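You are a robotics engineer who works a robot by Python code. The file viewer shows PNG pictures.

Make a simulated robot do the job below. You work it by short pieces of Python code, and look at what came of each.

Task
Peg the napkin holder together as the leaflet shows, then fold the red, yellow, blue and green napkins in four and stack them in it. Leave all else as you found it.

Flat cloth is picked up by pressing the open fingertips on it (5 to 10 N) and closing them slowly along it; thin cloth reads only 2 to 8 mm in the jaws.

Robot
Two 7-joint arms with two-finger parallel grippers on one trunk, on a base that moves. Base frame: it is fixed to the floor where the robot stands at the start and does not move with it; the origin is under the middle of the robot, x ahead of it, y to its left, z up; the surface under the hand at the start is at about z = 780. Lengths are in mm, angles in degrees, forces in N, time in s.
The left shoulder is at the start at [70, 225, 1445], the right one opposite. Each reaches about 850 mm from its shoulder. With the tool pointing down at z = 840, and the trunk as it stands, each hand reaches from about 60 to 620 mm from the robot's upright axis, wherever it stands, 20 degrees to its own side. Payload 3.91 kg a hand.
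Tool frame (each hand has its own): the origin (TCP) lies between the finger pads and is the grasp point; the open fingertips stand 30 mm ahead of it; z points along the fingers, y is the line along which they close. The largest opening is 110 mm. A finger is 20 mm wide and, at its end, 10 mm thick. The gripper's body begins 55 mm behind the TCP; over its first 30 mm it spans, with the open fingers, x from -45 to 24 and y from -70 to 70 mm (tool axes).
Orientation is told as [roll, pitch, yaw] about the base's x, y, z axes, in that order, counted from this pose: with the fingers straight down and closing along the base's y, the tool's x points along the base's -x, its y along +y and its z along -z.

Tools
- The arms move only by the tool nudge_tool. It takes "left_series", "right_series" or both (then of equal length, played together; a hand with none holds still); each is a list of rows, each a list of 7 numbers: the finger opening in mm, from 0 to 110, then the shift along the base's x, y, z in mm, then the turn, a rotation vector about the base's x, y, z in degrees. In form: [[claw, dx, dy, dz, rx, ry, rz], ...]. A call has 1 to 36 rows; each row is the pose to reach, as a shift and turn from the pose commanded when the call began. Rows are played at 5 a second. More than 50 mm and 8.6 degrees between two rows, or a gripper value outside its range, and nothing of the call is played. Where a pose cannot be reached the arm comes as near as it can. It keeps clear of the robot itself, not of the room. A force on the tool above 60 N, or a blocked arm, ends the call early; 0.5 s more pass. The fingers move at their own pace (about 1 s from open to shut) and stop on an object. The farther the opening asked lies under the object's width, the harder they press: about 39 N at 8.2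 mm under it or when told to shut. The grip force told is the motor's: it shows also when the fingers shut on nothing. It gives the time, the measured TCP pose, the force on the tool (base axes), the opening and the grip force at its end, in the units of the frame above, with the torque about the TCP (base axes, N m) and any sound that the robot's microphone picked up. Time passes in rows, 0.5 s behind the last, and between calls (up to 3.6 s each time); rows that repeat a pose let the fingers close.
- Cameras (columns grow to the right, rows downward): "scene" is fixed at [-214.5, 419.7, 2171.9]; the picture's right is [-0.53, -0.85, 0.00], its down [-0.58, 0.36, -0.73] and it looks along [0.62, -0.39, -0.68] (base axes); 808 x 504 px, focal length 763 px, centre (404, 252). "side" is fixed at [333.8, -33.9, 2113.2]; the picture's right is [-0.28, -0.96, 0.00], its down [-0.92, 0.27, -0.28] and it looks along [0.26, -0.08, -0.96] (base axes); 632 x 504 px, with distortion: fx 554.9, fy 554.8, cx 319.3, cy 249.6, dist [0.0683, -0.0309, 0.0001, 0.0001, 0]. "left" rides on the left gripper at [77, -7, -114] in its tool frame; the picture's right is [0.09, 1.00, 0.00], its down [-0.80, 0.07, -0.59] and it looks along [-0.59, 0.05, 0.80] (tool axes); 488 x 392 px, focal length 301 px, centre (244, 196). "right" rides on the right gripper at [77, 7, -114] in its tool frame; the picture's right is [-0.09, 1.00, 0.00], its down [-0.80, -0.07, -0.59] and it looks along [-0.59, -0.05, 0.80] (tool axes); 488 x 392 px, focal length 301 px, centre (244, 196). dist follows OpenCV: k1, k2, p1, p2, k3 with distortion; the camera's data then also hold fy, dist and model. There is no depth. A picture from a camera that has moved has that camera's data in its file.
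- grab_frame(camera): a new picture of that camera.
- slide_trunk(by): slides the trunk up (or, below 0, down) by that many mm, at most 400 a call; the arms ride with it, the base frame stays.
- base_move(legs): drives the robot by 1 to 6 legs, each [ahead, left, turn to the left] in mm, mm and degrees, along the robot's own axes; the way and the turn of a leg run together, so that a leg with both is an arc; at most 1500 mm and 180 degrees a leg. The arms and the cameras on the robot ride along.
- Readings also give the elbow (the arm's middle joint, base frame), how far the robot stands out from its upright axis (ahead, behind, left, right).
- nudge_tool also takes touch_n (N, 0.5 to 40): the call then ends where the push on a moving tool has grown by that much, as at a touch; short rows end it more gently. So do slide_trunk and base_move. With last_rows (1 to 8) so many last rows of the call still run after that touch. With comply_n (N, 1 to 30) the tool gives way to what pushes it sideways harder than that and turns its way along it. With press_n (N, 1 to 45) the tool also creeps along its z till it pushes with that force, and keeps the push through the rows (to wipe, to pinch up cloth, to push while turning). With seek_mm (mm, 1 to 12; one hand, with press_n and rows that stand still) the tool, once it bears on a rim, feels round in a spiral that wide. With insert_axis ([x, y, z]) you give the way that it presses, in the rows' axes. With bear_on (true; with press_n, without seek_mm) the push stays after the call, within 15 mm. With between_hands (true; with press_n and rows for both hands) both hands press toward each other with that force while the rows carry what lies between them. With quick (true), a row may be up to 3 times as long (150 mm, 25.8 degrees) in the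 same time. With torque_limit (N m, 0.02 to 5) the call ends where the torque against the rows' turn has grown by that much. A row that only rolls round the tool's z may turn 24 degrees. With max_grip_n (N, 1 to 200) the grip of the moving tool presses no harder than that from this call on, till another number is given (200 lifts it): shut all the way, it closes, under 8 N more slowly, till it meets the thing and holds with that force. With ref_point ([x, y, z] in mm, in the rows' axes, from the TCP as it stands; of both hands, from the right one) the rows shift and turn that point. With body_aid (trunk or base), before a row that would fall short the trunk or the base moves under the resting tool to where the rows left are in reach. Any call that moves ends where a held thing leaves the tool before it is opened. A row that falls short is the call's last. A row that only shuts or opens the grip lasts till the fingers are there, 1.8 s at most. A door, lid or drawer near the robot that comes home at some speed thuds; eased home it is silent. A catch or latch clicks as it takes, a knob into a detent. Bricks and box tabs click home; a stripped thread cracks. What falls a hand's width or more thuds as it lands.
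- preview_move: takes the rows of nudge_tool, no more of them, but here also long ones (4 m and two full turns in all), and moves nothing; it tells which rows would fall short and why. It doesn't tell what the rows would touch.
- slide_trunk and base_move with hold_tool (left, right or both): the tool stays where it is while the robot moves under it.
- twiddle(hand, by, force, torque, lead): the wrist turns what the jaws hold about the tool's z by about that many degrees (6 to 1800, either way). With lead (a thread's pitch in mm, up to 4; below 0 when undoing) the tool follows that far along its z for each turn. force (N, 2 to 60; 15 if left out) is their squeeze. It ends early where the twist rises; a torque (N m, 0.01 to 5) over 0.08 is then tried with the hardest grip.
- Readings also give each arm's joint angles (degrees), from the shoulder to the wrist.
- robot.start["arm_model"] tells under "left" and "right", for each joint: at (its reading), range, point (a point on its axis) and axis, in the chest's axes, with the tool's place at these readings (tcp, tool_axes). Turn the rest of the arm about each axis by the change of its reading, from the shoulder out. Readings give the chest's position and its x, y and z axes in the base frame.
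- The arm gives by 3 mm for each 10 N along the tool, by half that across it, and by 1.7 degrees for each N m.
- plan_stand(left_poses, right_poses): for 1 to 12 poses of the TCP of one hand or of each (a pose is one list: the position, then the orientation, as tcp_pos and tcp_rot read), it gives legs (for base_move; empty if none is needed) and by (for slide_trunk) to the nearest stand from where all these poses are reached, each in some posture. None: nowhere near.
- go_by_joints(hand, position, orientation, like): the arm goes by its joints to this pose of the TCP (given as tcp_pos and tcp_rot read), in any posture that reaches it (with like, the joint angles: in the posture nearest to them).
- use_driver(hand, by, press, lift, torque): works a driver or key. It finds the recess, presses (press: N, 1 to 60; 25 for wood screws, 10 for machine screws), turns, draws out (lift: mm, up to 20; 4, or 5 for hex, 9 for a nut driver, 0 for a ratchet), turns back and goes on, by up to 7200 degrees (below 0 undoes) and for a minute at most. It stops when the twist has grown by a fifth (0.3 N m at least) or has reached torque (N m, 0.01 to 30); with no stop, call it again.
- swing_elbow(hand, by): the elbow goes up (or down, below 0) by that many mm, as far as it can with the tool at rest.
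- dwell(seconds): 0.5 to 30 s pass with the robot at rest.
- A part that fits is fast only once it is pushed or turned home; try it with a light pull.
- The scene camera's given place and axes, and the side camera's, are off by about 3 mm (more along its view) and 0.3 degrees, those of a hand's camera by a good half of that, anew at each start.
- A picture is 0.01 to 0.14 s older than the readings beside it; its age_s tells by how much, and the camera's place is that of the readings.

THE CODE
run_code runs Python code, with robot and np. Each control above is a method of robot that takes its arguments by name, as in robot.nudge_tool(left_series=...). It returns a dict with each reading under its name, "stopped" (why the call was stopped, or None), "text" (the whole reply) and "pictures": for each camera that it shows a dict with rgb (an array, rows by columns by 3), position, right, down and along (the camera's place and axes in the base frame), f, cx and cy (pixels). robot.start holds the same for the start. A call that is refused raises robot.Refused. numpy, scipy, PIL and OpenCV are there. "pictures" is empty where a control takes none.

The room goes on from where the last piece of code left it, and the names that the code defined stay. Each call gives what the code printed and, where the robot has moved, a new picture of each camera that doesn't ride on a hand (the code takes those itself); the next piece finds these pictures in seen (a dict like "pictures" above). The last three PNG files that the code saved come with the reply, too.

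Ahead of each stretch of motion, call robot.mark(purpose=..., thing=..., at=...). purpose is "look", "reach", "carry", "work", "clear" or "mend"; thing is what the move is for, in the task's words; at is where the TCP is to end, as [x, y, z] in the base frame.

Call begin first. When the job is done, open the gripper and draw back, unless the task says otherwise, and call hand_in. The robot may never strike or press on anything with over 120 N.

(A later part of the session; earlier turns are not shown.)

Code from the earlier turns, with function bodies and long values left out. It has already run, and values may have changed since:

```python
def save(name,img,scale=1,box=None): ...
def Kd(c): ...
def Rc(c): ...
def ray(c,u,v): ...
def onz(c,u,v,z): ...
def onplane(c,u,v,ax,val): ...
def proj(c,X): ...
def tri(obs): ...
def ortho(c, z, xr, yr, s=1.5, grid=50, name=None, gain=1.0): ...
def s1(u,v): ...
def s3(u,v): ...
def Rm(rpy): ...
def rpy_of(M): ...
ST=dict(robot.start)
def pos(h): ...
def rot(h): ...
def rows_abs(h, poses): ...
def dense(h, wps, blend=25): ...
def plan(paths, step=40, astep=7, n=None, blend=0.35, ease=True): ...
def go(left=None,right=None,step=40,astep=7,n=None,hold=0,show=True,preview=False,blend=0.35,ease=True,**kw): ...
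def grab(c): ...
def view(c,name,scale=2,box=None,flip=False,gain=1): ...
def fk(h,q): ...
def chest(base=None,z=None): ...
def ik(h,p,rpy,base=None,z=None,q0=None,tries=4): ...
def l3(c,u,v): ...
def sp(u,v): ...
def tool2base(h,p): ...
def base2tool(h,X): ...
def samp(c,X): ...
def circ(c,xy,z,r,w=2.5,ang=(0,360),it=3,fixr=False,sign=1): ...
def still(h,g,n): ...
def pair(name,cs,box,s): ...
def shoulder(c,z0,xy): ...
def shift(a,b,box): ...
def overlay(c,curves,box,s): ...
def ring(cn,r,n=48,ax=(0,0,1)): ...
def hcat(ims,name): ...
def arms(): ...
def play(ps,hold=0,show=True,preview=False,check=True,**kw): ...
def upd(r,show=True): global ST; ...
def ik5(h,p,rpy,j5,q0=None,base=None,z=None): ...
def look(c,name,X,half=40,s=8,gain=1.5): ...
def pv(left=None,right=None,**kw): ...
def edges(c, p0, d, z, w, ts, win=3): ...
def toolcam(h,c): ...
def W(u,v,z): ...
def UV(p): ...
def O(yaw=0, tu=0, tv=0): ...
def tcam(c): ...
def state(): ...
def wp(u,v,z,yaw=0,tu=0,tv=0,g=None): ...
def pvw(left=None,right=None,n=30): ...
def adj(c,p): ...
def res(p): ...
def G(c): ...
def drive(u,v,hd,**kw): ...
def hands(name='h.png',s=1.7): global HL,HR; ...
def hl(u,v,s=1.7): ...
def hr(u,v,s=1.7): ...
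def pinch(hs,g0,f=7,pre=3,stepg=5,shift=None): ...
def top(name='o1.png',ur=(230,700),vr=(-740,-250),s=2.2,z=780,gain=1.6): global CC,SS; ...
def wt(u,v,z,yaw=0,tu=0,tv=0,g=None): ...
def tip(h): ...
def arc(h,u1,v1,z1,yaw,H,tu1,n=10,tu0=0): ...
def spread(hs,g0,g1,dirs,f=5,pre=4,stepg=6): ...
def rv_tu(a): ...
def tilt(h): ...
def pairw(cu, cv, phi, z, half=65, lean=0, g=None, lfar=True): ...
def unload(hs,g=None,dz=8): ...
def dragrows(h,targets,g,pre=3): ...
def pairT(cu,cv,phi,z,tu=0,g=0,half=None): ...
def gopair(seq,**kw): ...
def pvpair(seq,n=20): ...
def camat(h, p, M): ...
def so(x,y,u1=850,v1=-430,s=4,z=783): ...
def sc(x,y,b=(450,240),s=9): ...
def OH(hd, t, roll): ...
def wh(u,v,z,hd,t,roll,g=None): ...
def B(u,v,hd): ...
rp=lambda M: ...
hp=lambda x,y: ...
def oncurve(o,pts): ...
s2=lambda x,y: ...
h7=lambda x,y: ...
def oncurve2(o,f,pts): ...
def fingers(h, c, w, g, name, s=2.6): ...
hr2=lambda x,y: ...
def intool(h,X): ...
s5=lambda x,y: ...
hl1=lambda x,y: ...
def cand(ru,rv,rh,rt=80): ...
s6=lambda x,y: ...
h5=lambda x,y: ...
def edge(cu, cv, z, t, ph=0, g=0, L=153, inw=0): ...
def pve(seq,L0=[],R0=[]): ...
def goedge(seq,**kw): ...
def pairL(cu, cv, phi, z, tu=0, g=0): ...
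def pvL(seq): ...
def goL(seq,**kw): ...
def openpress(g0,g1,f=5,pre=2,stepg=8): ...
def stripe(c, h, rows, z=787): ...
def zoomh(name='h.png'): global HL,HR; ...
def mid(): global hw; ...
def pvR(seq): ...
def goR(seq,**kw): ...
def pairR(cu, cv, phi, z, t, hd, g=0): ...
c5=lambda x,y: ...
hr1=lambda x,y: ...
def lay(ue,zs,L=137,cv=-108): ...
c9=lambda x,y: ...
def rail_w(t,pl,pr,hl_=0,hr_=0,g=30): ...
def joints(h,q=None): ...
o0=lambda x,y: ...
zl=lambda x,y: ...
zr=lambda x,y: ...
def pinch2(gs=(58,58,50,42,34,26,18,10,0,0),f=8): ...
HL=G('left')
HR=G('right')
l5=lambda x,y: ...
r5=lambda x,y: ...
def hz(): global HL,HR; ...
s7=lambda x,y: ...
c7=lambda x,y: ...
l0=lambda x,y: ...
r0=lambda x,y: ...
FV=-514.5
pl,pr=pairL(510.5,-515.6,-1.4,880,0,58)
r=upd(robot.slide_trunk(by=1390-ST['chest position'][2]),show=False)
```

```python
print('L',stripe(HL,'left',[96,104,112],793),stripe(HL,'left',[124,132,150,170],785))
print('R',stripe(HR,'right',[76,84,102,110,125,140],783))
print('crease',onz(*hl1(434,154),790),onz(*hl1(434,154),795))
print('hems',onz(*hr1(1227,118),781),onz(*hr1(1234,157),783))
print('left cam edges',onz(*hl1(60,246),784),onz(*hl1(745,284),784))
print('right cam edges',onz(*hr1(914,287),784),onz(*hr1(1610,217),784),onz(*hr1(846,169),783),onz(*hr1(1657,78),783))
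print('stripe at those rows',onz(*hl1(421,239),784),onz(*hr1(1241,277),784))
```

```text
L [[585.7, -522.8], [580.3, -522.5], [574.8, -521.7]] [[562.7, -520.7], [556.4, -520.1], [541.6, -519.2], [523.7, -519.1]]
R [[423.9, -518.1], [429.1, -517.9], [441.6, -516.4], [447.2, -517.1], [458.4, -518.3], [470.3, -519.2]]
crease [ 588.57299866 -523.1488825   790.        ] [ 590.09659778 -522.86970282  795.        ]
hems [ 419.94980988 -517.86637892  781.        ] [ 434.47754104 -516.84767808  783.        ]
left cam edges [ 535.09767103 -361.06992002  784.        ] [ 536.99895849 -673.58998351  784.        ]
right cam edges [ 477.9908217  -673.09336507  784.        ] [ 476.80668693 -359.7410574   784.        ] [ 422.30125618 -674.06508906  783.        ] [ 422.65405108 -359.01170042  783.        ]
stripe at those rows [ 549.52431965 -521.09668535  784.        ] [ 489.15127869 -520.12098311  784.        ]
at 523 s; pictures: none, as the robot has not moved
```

```python
hw=64;cu=510;cv=-516.5;ph=np.degrees(np.arctan2(-4.2,128))
robot.mark(purpose="reach",thing="green napkin (second fold)",at=W(446,-514.4,812).tolist())
goL([(cu,cv,ph,800,0,58),(cu,cv,ph,786,0,58)],step=20)
print(tip('left'),tip('right'))
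robot.mark(purpose="work",thing="green napkin (second fold)",at=W(446,-514.4,812).tolist())
pinch2();state();print(tip('left'),tip('right'));zoomh()
```

```text
t 524.4 stopped: None
  left pos [ 633.7 -444.5  815.2] rot [-1.000e-01 -1.000e-01 -1.748e+02] F [-0.5 -0.2  0.1] gap 54.9 grip 0.0
  right pos [ 506.  -456.5  815.5] rot [0.  0.2 5.4] F [ 0.2  0.6 -0.1] gap 57.1 grip 0.0
   stops so far : 3
[ 574.75488388 -518.36138865  785.20009139] [ 446.49031875 -514.76028205  785.50018277]
   stops so far : 3
None {'left_grip_force': 7.5, 'right_grip_force': 39.7}
left uvz [ 575.4 -519.8  811.7] rot [   0.3    0.4 -175.2] gap 2.9 F [-1.8  0.9  7.8] q [27, -5, -18, 45, -13, -71, -129]
right uvz [ 447.4 -514.2  811.6] rot [ 0.2 -0.5  5.1] gap 2.9 F [-0.3 -0.1  7.7] q [15, -5, -38, 61, -21, -75, 38]
base uv [  45. -391.] heading -15.9 chest z 1390.8
[ 575.64443058 -519.96817568  781.7011423 ] [ 447.64021085 -514.05775009  781.60132507]
at 533 s; pictures: scene, side, h.png
```

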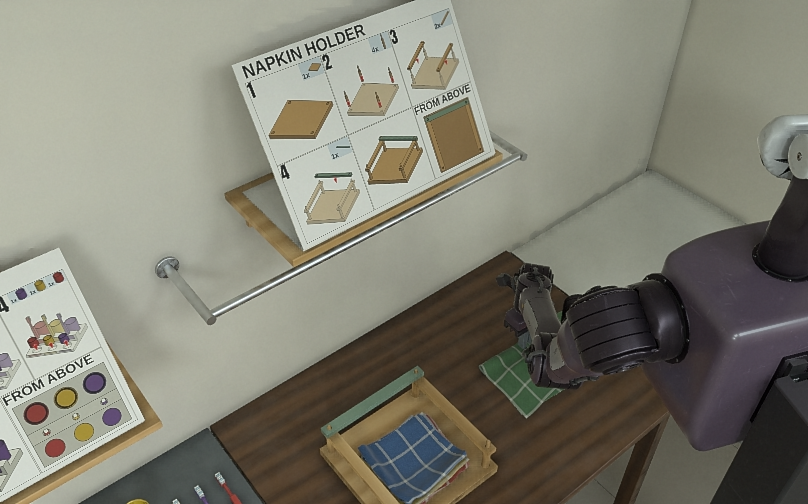

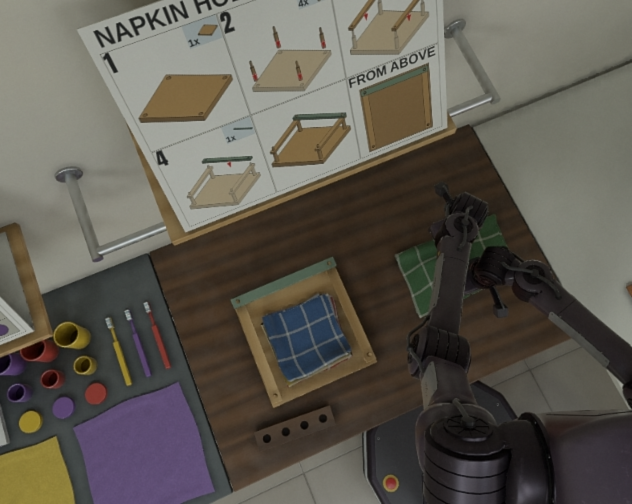

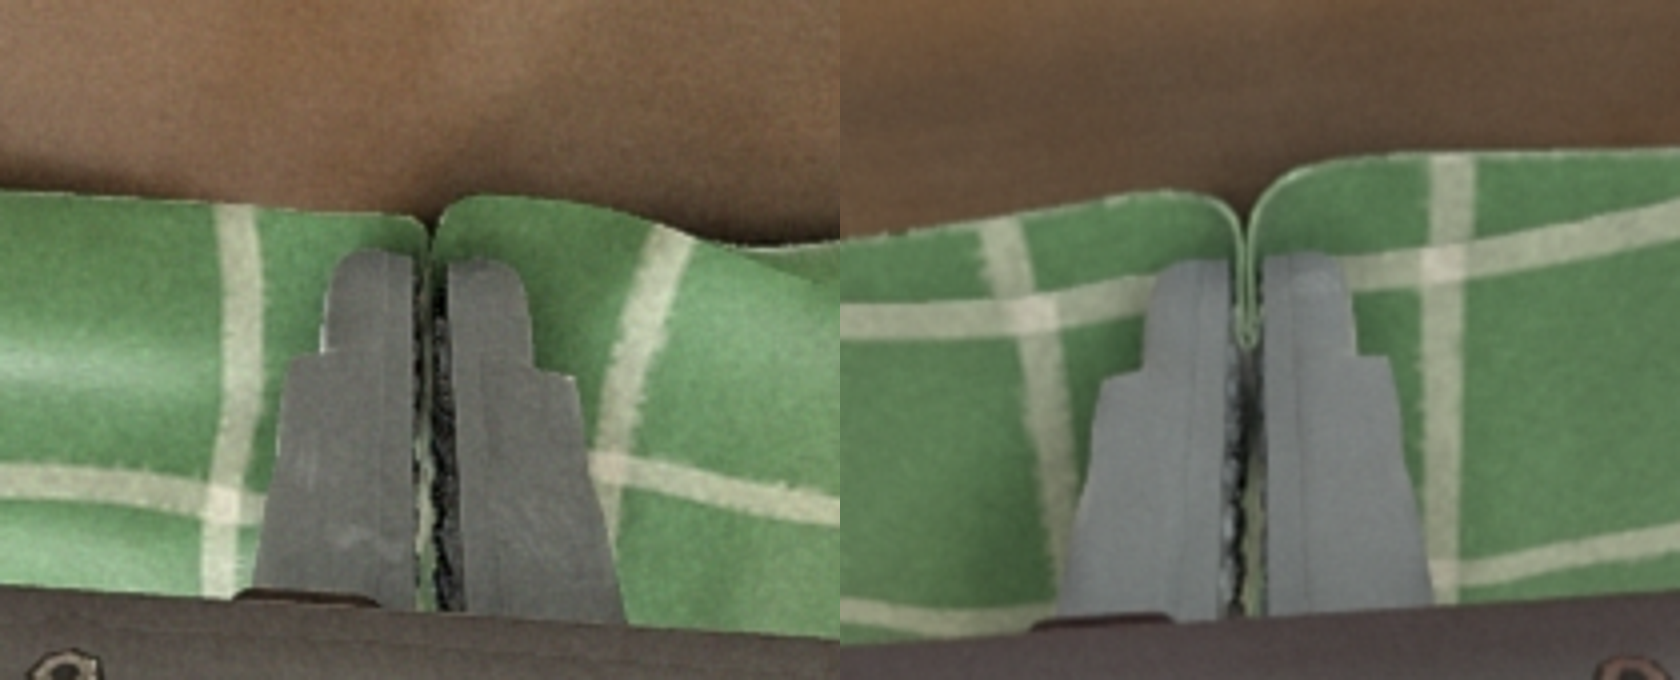

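```python
cu,cv,ph=mid();print(cu,cv,ph,hw)
robot.mark(purpose="work",thing="green napkin (second fold)",at=W(484,-570,1075).tolist())
seq=[(cu,cv,ph,815,0,0),(cu,cv,ph,880,0,0),(cu,cv-2,ph+2,935,4,-30),(cu-2,-528,20,985,18,-35),(500,-555,45,1030,30,-28),(484,-570,67.5,1055,38,-22.5)]
print(pvR(seq))
goR(seq,step=22,astep=6)
state();hands()
```

```text
511.64232071262154 -517.0129628849357 -2.643679139266074 64.07030006057616
every row is in reach
t 537.6 stopped: None
  left pos [ 548.  -438.6 1073.2] rot [  37.5   -0.4 -105.5] F [-0.7 -0.6  0.1] gap 2.7 grip 6.9
  right pos [ 514.  -564.6 1074.1] rot [-38.2   0.4  74.2] F [ 0.9 -2.1  1.4] gap 2.7 grip 39.2
   stops so far : 3
left uvz [ 490.5 -502.1 1073.2] rot [  37.5   -0.4 -105.5] gap 2.7 F [-0.8 -0.5  0.1] q [16, 30, -54, 123, 17, -86, -47]
right uvz [ 441.4 -623.  1074.1] rot [-38.2   0.4  74.2] gap 2.7 F [ 0.6 -2.2  1.4] q [15, 22, -36, 120, -56, -88, 7]
base uv [  45. -391.] heading -15.9 chest z 1390.7
at 538 s; pictures: scene, side, h.png
```

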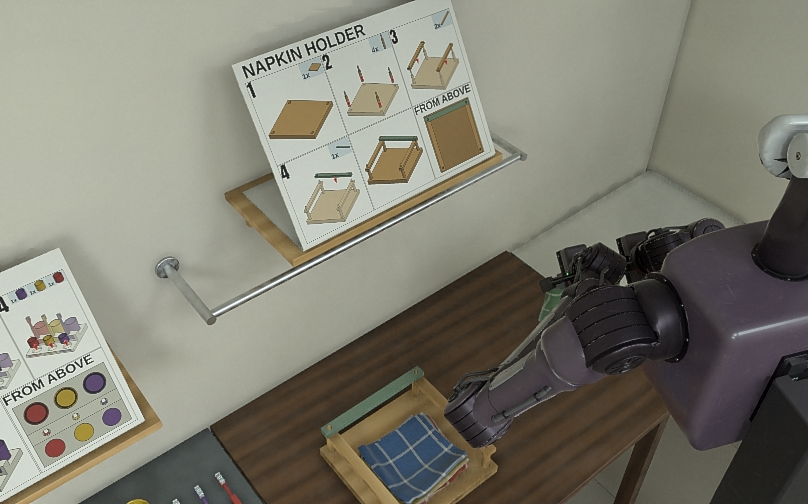

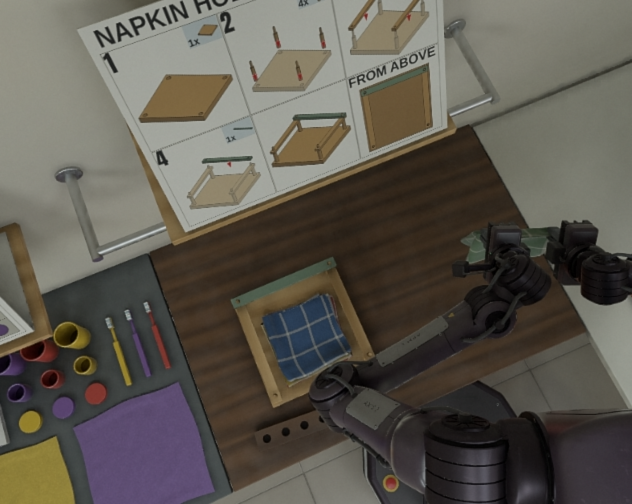

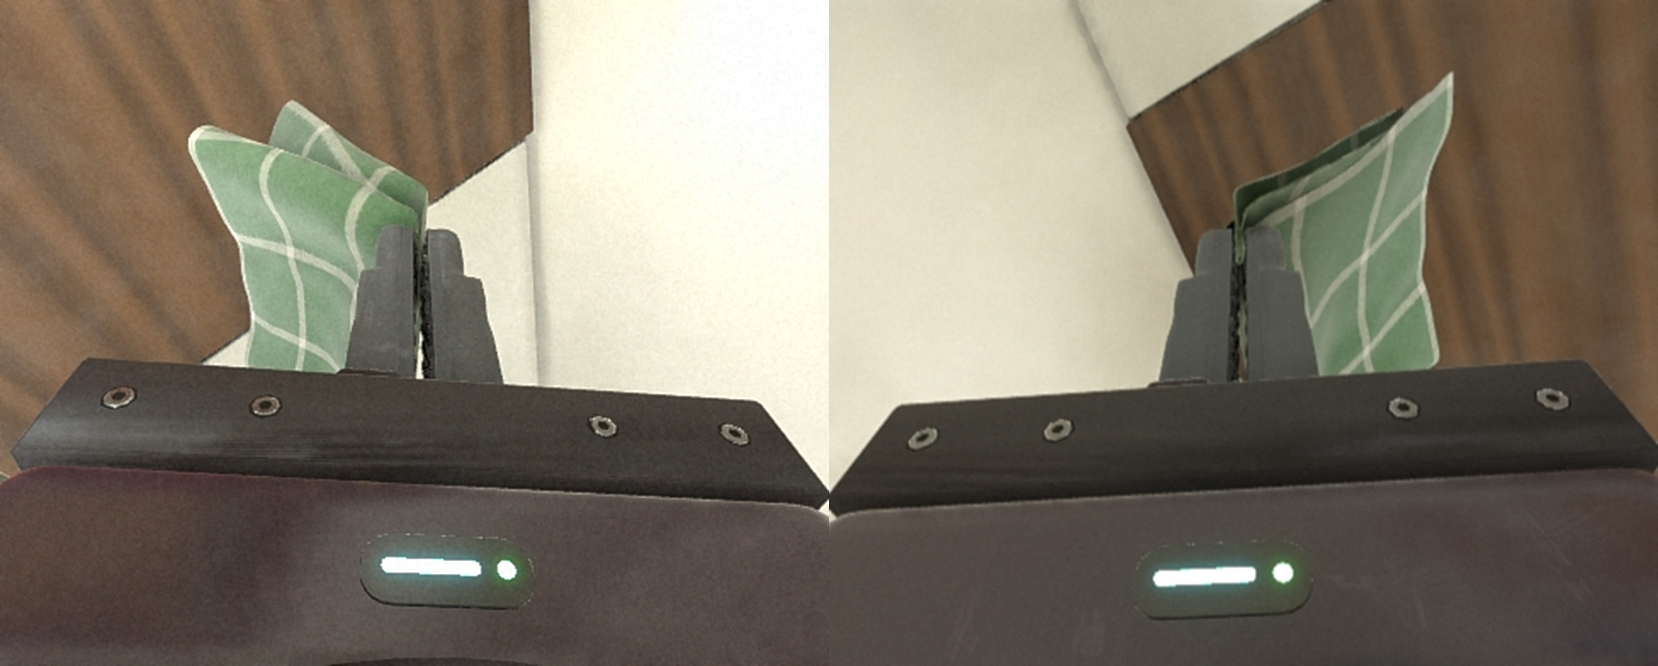

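```python
robot.mark(purpose="carry",thing="green napkin",at=W(458,-105,1074).tolist())
drive(0,-105,0)
state();print(tip('left'),tip('right'));hands()
```

```text
stops so far : 3
drive None
left uvz [ 456.1  -26.9 1073.4] rot [ 37.5  -0.4 -82.9] gap 2.7 F [ 0.4  0.2 -1.5] q [16, 30, -54, 123, 17, -86, -47]
right uvz [ 456.8 -156.8 1074.1] rot [-38.2   0.4  96.8] gap 2.7 F [ 0.4 -1.   1. ] q [15, 21, -36, 120, -56, -88, 7]
base uv [ -3. -92.] heading 6.9 chest z 1390.7
[ 474.38617423  -27.02212008 1049.5999798 ] [ 475.34268662 -157.06722651 1050.52486773]
at 540 s; pictures: scene, side, h.png
```

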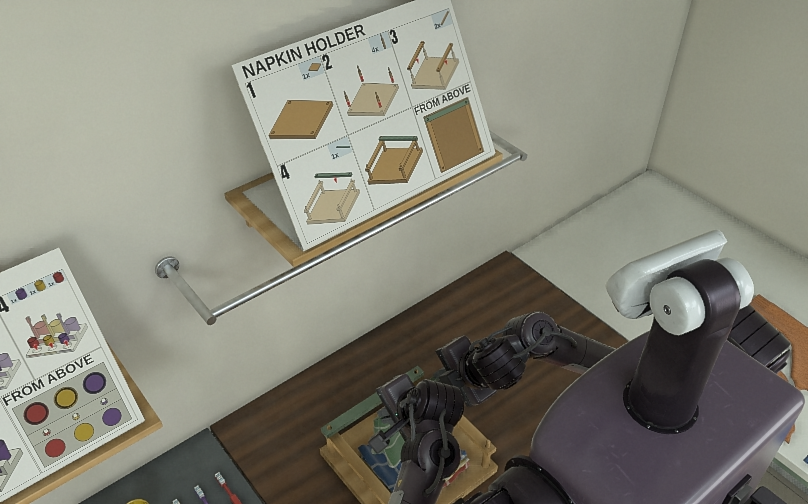

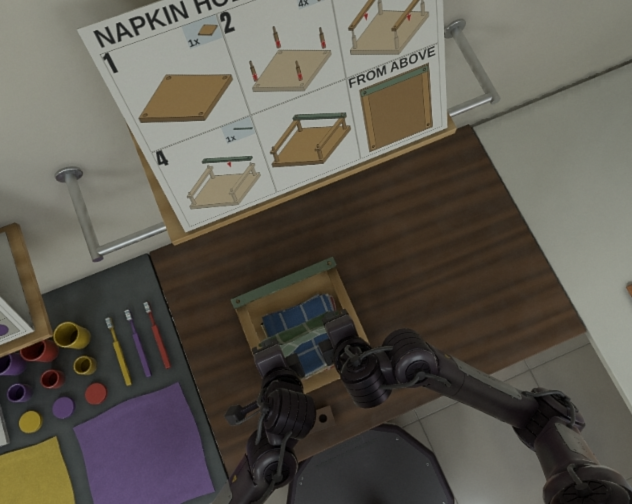

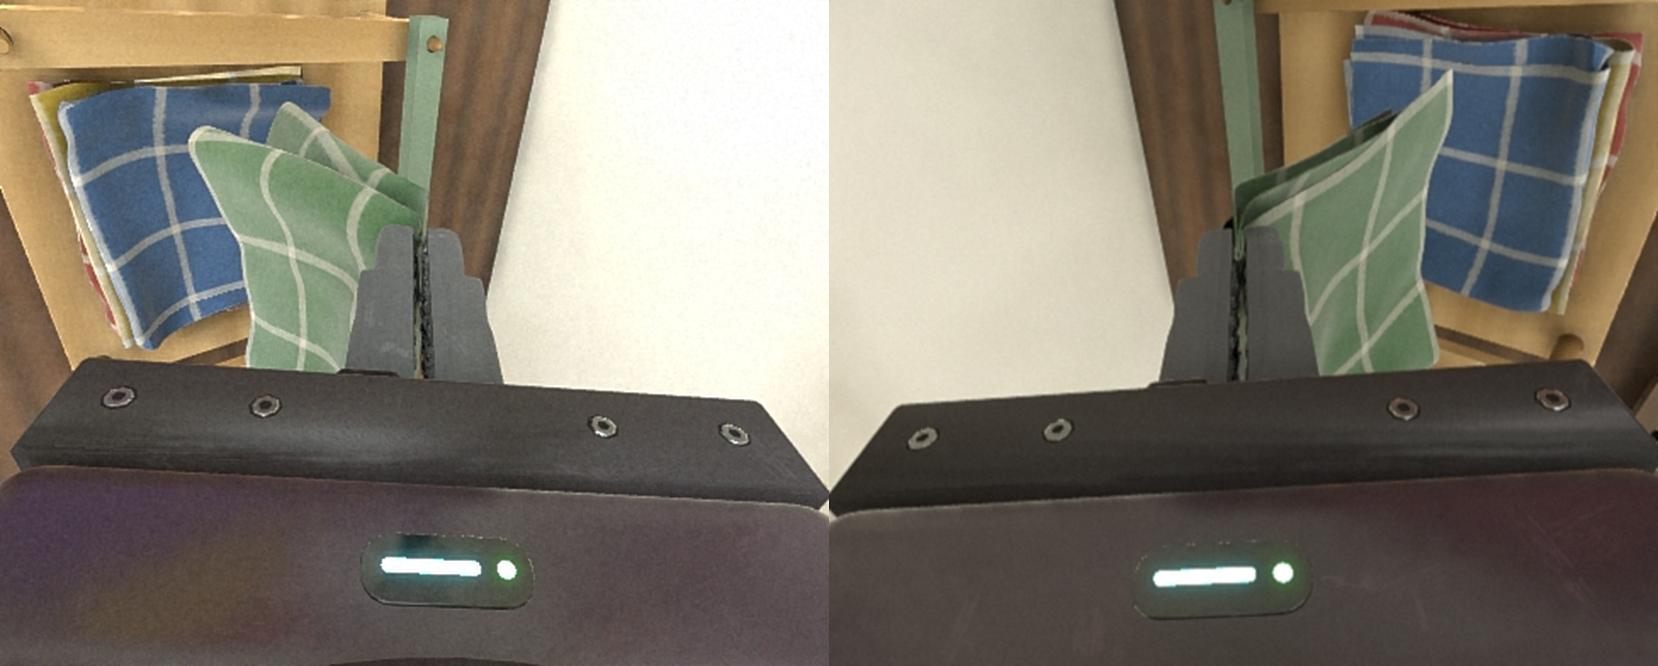

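```python
print('near-left',tri([hl1(192,138),hr1(1436,362)]))
print('blue near-left',tri([hl1(62,105),hr1(1547,308)]),'near-right',tri([hl1(152,346),hr1(1607,42)]))
print('blue stripes',tri([hl1(162,151),hr1(1483,247)]),tri([hl1(176,231),hr1(1500,168)]),tri([hl1(192,297),hr1(1517,73)]))
print('blue near edge',tri([hl1(76,182),hr1(1566,258)]),tri([hl1(110,267),hr1(1584,183)]))
print('blue far-left',tri([hl1(329,88),(seen['side'],262.5,324)]), onz(*hl1(329,88),825),onz(*hl1(329,88),835))
```

```text
near-left (array([451.7, -27.3, 909.6]), [0.0, 0.0])
blue near-left (array([412.6, -31. , 823.6]), [0.7, 0.7]) near-right (array([ 421.5, -187.2,  836.7]), [1.5, 1.5])
blue stripes (array([459.4, -61.7, 818.4]), [0.6, 0.6]) (array([ 458.9, -115.6,  817.2]), [1.0, 1.0]) (array([ 460.6, -169.1,  817.6]), [0.8, 0.8])
blue near edge (array([409.2, -70.4, 827.4]), [0.6, 0.6]) (array([ 411.7, -120.4,  838. ]), [0.1, 0.1])
blue far-left (array([518.8,  15.4, 943.1]), [21.8, 21.8]) [571.72768313 -29.60524902 825.        ] [566.00242794 -27.20325913 835.        ]
at 540 s; pictures: none, as the robot has not moved
```

```python
hw=64.3;CY=-104
seq=[(535,-100,90,1040,36,0),(564,CY,88,1008,35,-2),(588,CY,84,998,34,-6),(602,CY,82,986,33,-8),(602,CY,82,968,33,-8)]
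robot.mark(purpose="carry",thing="green napkin",at=W(585,CY,993).tolist())
goR(seq,step=18)
state();hands()
```

```text
t 543.6 stopped: None
  left pos [594.5  33.5 992.8] rot [ 32.9  -0.1 -90.9] F [-0.1  0.5 -0.7] gap 2.7 grip 7.2
  right pos [592.6 -94.  993.2] rot [-33.1  -0.1  89.1] F [3.1 0.  1.4] gap 2.7 grip 39.1
   stops so far : 3
left uvz [594.2 -39.2 992.8] rot [ 32.9  -0.1 -90.9] gap 2.7 F [-0.   0.5 -0.7] q [17, 5, -29, 88, -2, -69, -65]
right uvz [ 576.7 -165.5  993.2] rot [-33.1  -0.1  89.1] gap 2.7 F [ 3.1 -0.4  1.4] q [34, 20, -49, 87, -39, -72, 4]
base uv [ -3. -92.] heading 6.9 chest z 1390.7
at 544 s; pictures: scene, side, h.png
```

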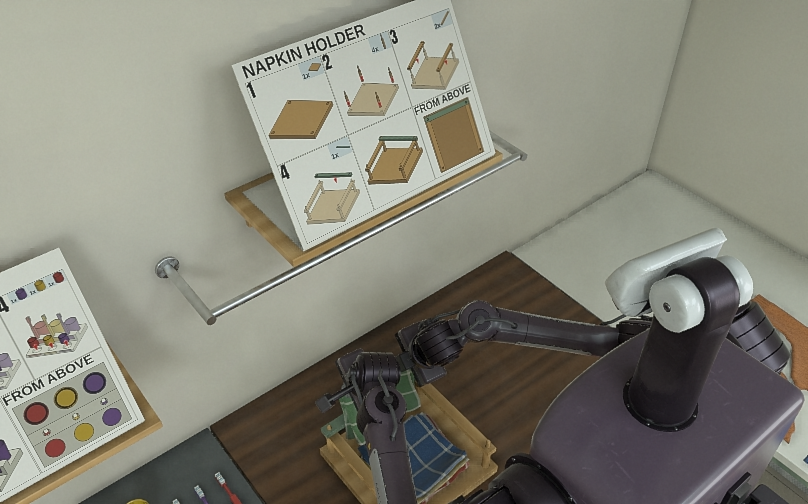

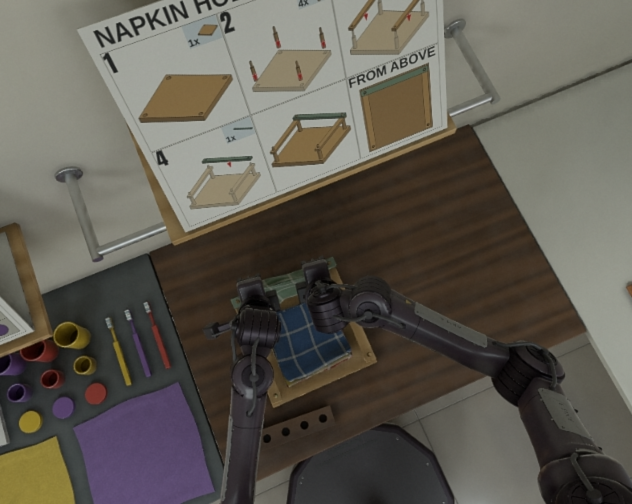

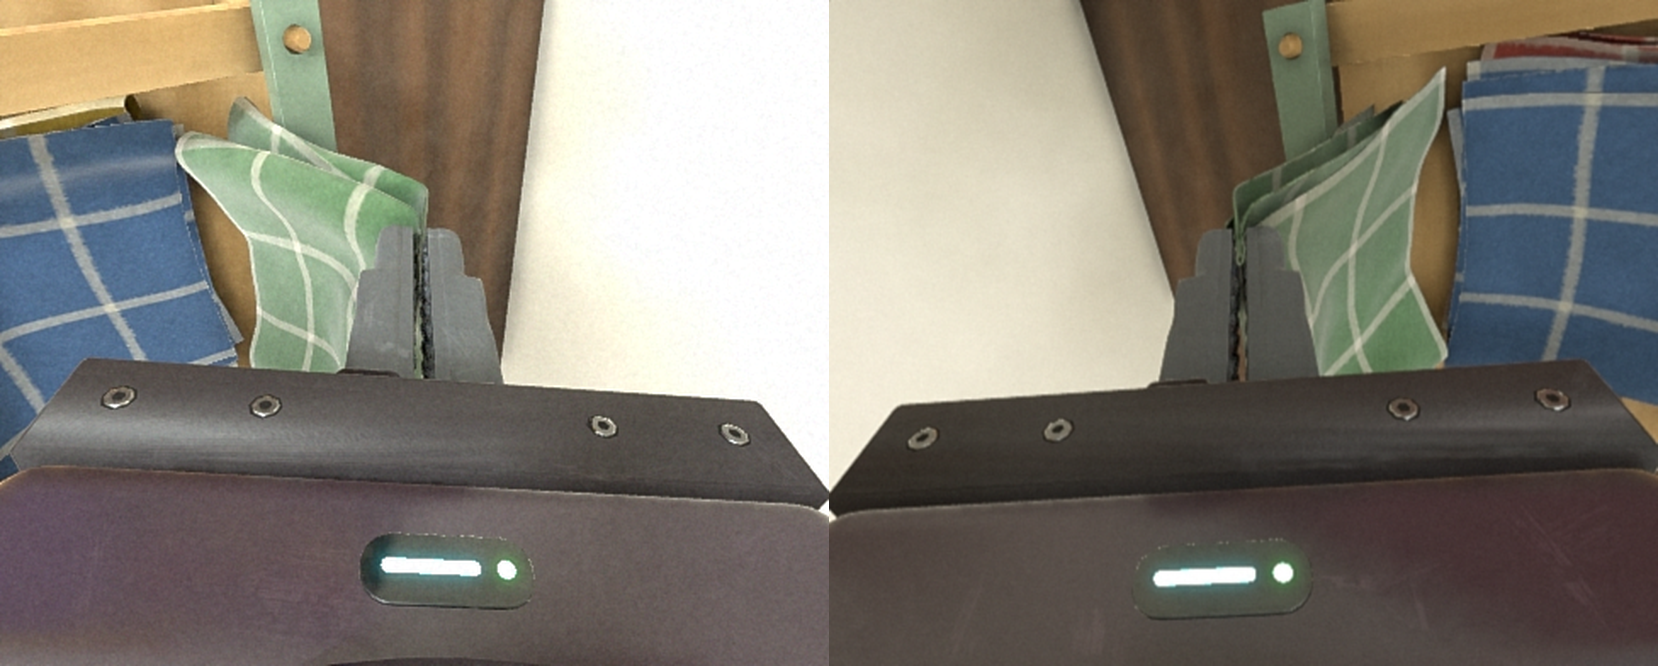

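```python
print(tri([hl1(177,150),hr1(1446,357)]))
print('blue far edge',tri([hl1(182,199),hr1(1458,300)]),tri([hl1(205,285),hr1(1462,210)]),onz(*hl1(174,122),820))
```

```text
(array([568.8, -39.1, 832.1]), [0.0, 0.0])
blue far edge (array([566.2, -68.9, 815.5]), [0.6, 0.6]) (array([ 564.2, -122.7,  813.5]), [1.9, 1.9]) [572.97091704 -30.85838095 820.        ]
at 544 s; pictures: none, as the robot has not moved
```

```python
seq=[(598,CY,82,950,33,-8),(582,CY,84,950,33,-6),(560,CY,86,950,34,-4),(538,CY,88,945,35,-2)]
goR(seq,step=13)
state();hz()
```

```text
t 546.7 stopped: None
  left pos [524.8  25.1 970.4] rot [ 34.8   0.2 -85.1] F [-0.6  0.4 -1.5] gap 2.7 grip 6.8
  right pos [ 535.3 -103.2  970.2] rot [-34.8   0.1  95. ] F [ 2.3 -0.3  0.8] gap 2.7 grip 39.1
   stops so far : 3
left uvz [523.9 -39.  970.4] rot [ 34.8   0.2 -85.1] gap 2.7 F [-0.5  0.5 -1.5] q [11, 16, -44, 98, 15, -69, -60]
right uvz [ 518.7 -167.7  970.2] rot [-34.8   0.1  95. ] gap 2.7 F [ 2.2 -0.6  0.8] q [32, 30, -60, 98, -32, -68, 4]
base uv [ -3. -92.] heading 6.9 chest z 1390.5
at 547 s; pictures: scene, side, h.png
```

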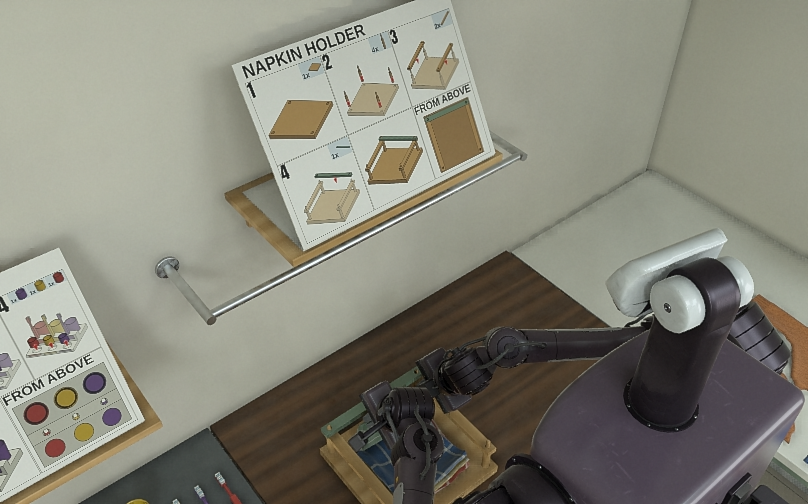

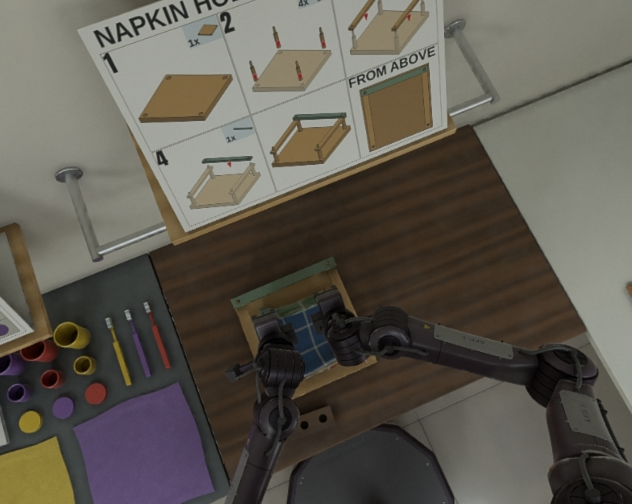

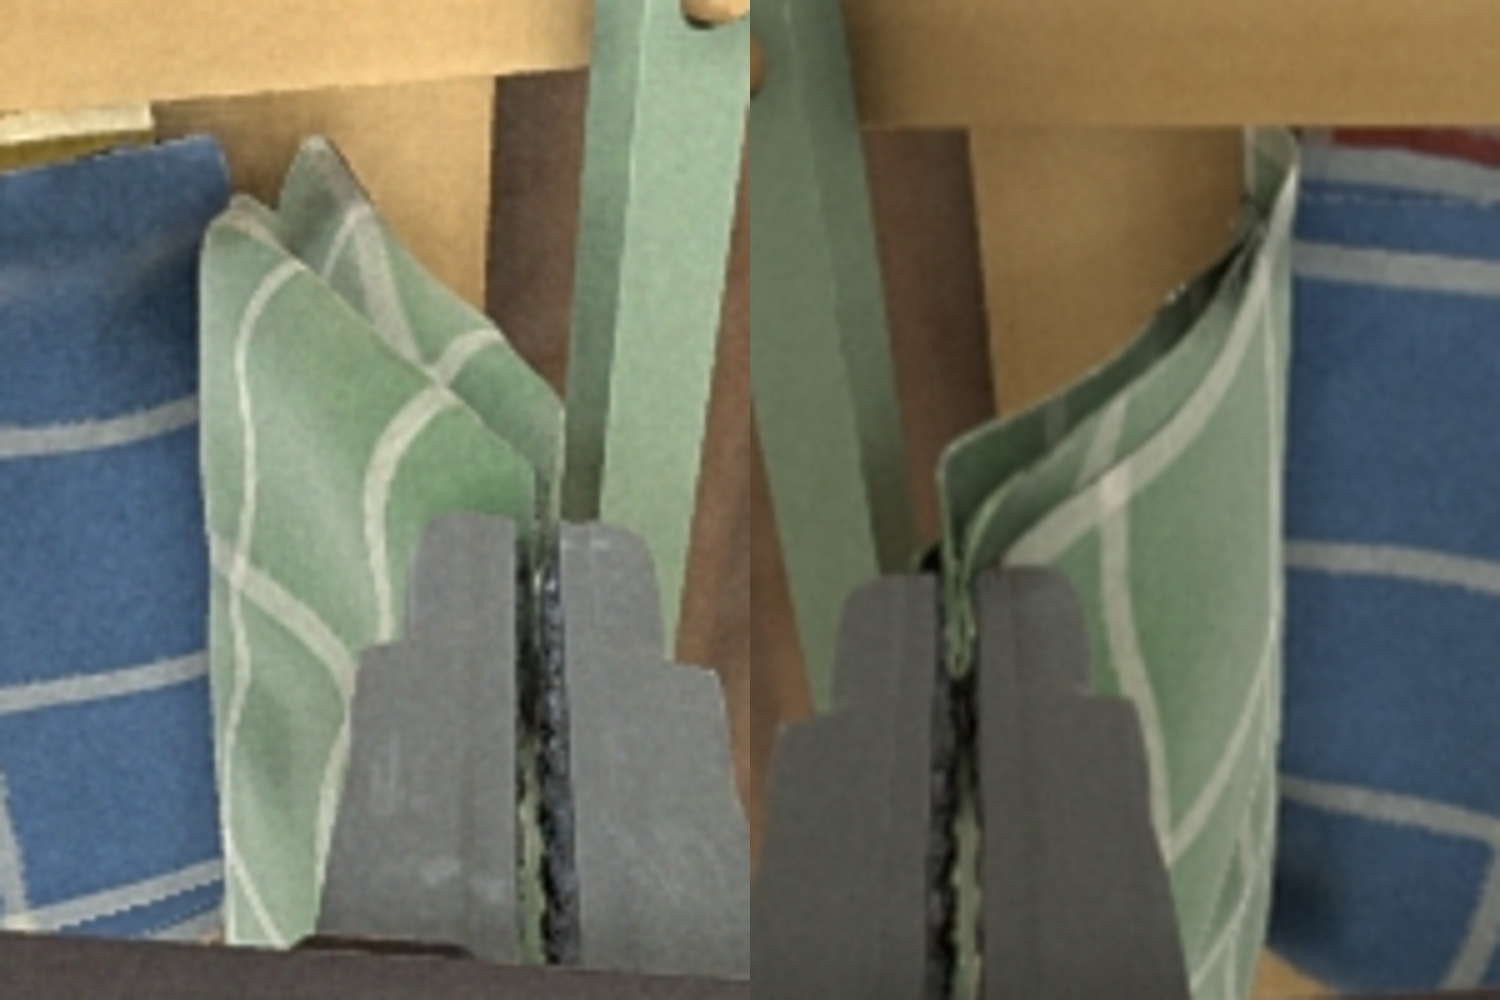

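```python
seq=[(517,CY,90,931,36,0),(493,CY,90,912,37,0),(471,CY,90,892,39,0),(447,CY,90,866,41,0),(430,CY,90,847,42,0)]
goR(seq,step=17)
state();hands();top(ur=(350,660),vr=(-260,40),s=3.2,z=828,gain=2.0)
```

```text
t 549.3 stopped: None
  left pos [411.3  10.9 869.3] rot [ 42.2  -0.1 -83.1] F [ 0.4  0.2 -1.3] gap 2.7 grip 7.0
  right pos [ 427.2 -117.2  869.6] rot [-42.1  -0.1  97. ] F [ 2.9 -0.5  0.8] gap 2.7 grip 39.3
   stops so far : 3
left uvz [409.6 -39.3 869.3] rot [ 42.2  -0.1 -83.1] gap 2.7 F [ 0.4  0.1 -1.3] q [7, 25, -72, 95, 44, -51, -55]
right uvz [ 409.7 -168.4  869.6] rot [-42.1  -0.1  97. ] gap 2.7 F [ 2.8 -0.8  0.8] q [46, 33, -113, 98, 22, -65, -1]
base uv [ -3. -92.] heading 6.9 chest z 1390.6
at 549 s; pictures: scene, side, h.png, o1.png
```

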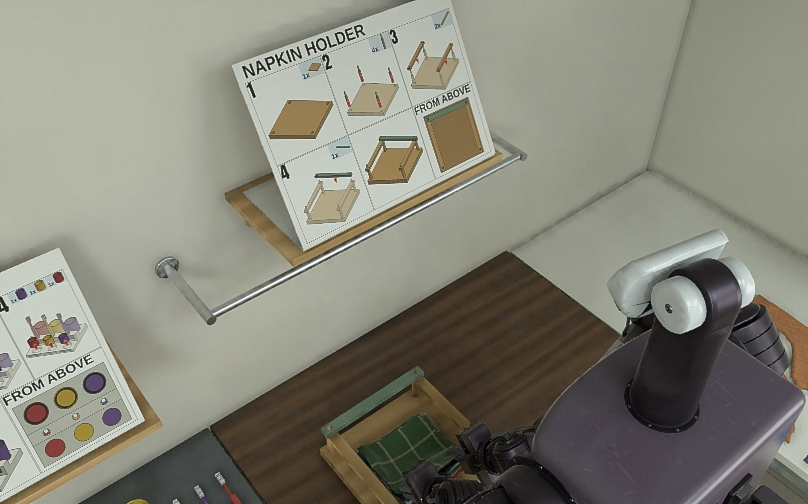

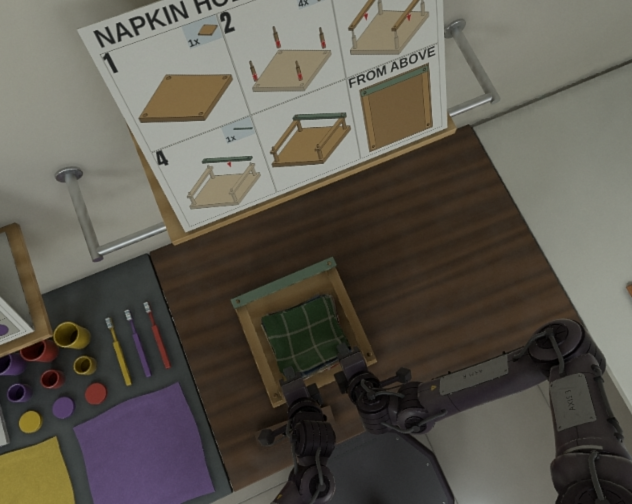

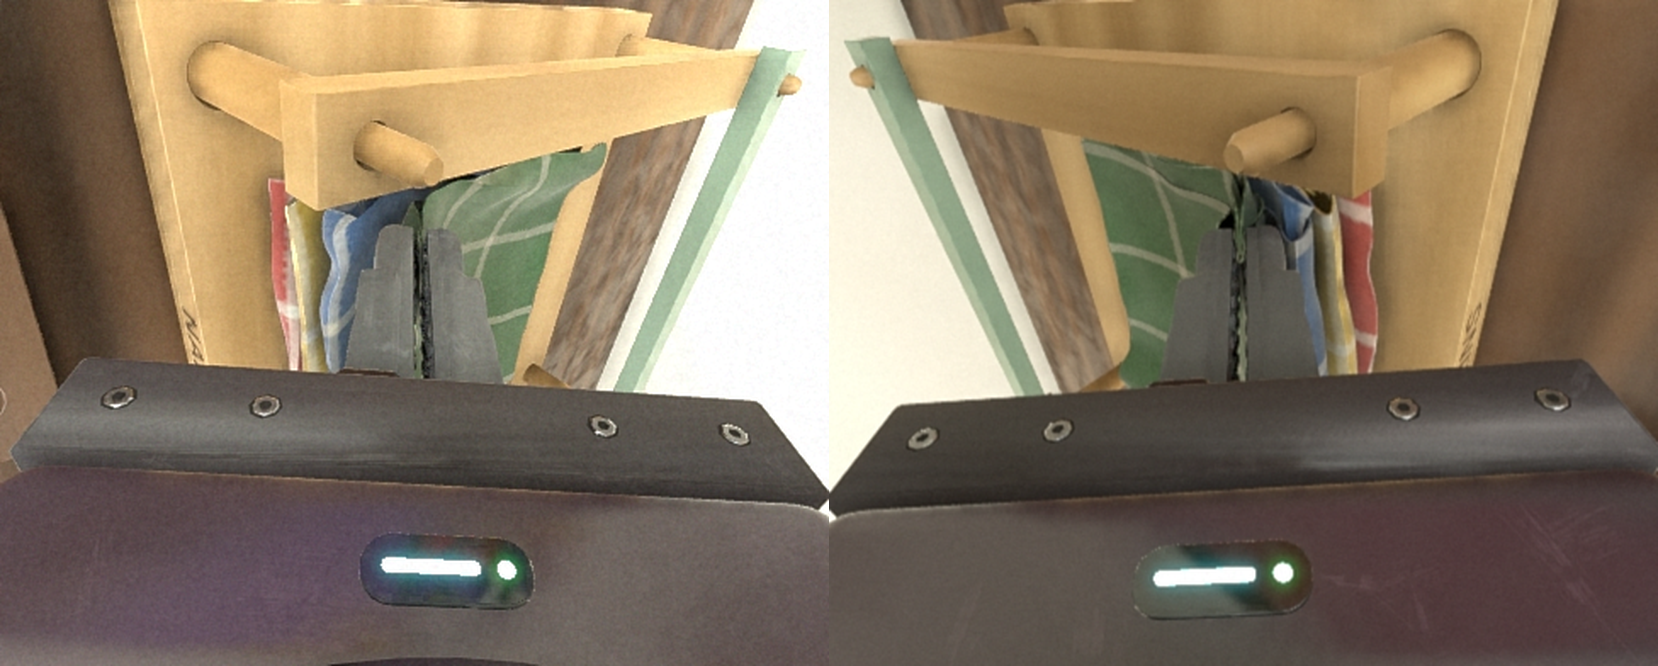

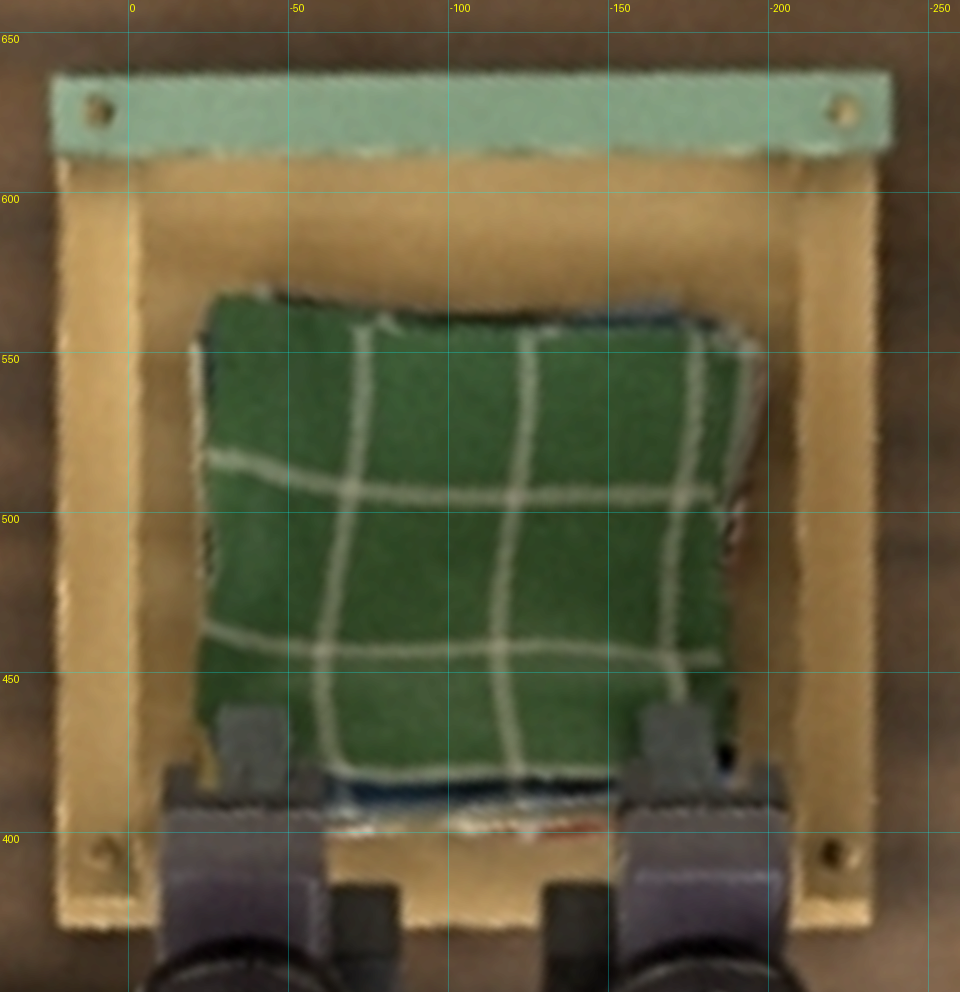

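```python
robot.mark(purpose="clear",thing="green napkin",at=W(350,CY,1010).tolist())
goR([(428,CY,90,847,42,0,15)],n=2)
seq=[(400,CY,880,42,0,17,64.3,0),(375,CY,940,40,0,35,72,0),(368,CY,990,34,0,70,100,0)]
print(pve(seq))
goedge(seq,step=26)
state();hands();top(ur=(250,680),vr=(-300,80),s=2.5,z=828,gain=2.0)
```

```text
t 550.3 stopped: None
  left pos [410.   10.7 869.3] rot [ 42.   -0.1 -83.1] F [ 0.3  0.4 -1.5] gap 14.7 grip 0.0
  right pos [ 425.  -116.7  869.1] rot [-41.9  -0.1  97. ] F [ 2.6 -0.5  1.4] gap 14.7 grip 0.0
   stops so far : 3
left hand would fall short: row 36 (row 36: the arm would meet the robot's body; short by 6.0 mm and 1.0 degrees; another posture of the arm reaches the last pose; with body_aid the robot looks for a 
Traceback (most recent call last):
  File "code231", line 5, in <module>
    goedge(seq,step=26)
    ~~~~~~^^^^^^^^^^^^^
  File "code133", line 2, in goedge
    ps=[edge(*s) for s in seq];return go(left=[p[0] for p in ps],right=[p[1] for p in ps],**kw)
                                      ~~^^^^^^^^^^^^^^^^^^^^^^^^^^^^^^^^^^^^^^^^^^^^^^^^^^^^^^^
  File "code5", line 71, in go
    return play(plan(paths,step,astep,n,blend,ease),hold,show,preview,**kw)
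  File "code31", line 7, in play
    if not r['text'].startswith('every row is in reach'): raise RuntimeError(r['text'])
                                                          ^^^^^^^^^^^^^^^^^^^^^^^^^^^^^
RuntimeError: left hand would fall short: row 8 (row 8: the arm would meet the robot's body; short by 6.0 mm and 1.0 degrees; another posture of the arm reaches the last pose; with body_aid the robot looks for a place from which the rows are in reach)
at 550 s; pictures: scene, side
```

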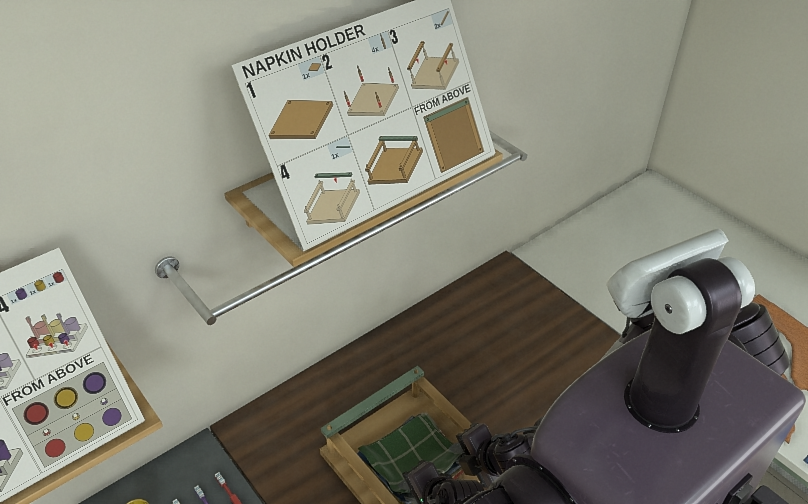

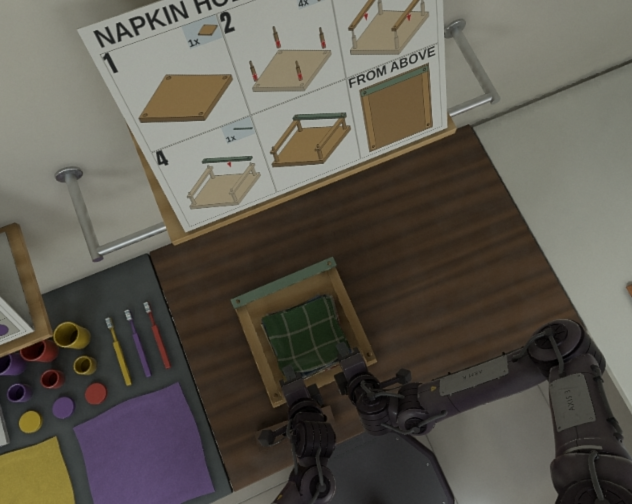

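```python
for seq in [[(400,CY,880,42,0,17,64.3,0),(382,CY,940,36,0,35,68,0),(385,CY,1000,26,0,70,80,0)],[(400,CY,880,42,0,17,64.3,0),(385,CY,940,38,0,35,66,0),(395,CY,990,34,0,70,70,0)]]:
    p=pve(seq);print(p)
    if p.startswith('every'):break
robot.mark(purpose="clear",thing="green napkin",at=W(seq[-1][0]-14,CY,seq[-1][2]+27).tolist())
goedge(seq,step=26)
state();hands();top(ur=(250,680),vr=(-300,80),s=2.5,z=828,gain=2.0)
```

```text
every row is in reach
t 552.4 stopped: None
  left pos [ 372.1   22.1 1026.4] rot [ 25.9   0.1 -83. ] F [-1.   0.6 -1.6] gap 70.5 grip 0.1
  right pos [ 391.4 -138.  1026.7] rot [-25.9   0.1  97. ] F [ 0.9 -0.2 -1.4] gap 70.5 grip 0.1
   stops so far : 3
left uvz [ 372.   -23.4 1026.4] rot [ 25.9   0.1 -83. ] gap 70.5 F [-0.9  0.7 -1.6] q [27, 33, -83, 124, 71, -95, -77]
right uvz [ 371.7 -184.7 1026.7] rot [-25.9   0.1  97. ] gap 70.5 F [ 0.9 -0.3 -1.4] q [-4, 30, -40, 130, -5, -88, -37]
base uv [ -3. -92.] heading 6.9 chest z 1390.1
at 552 s; pictures: scene, side, h.png, o1.png
```

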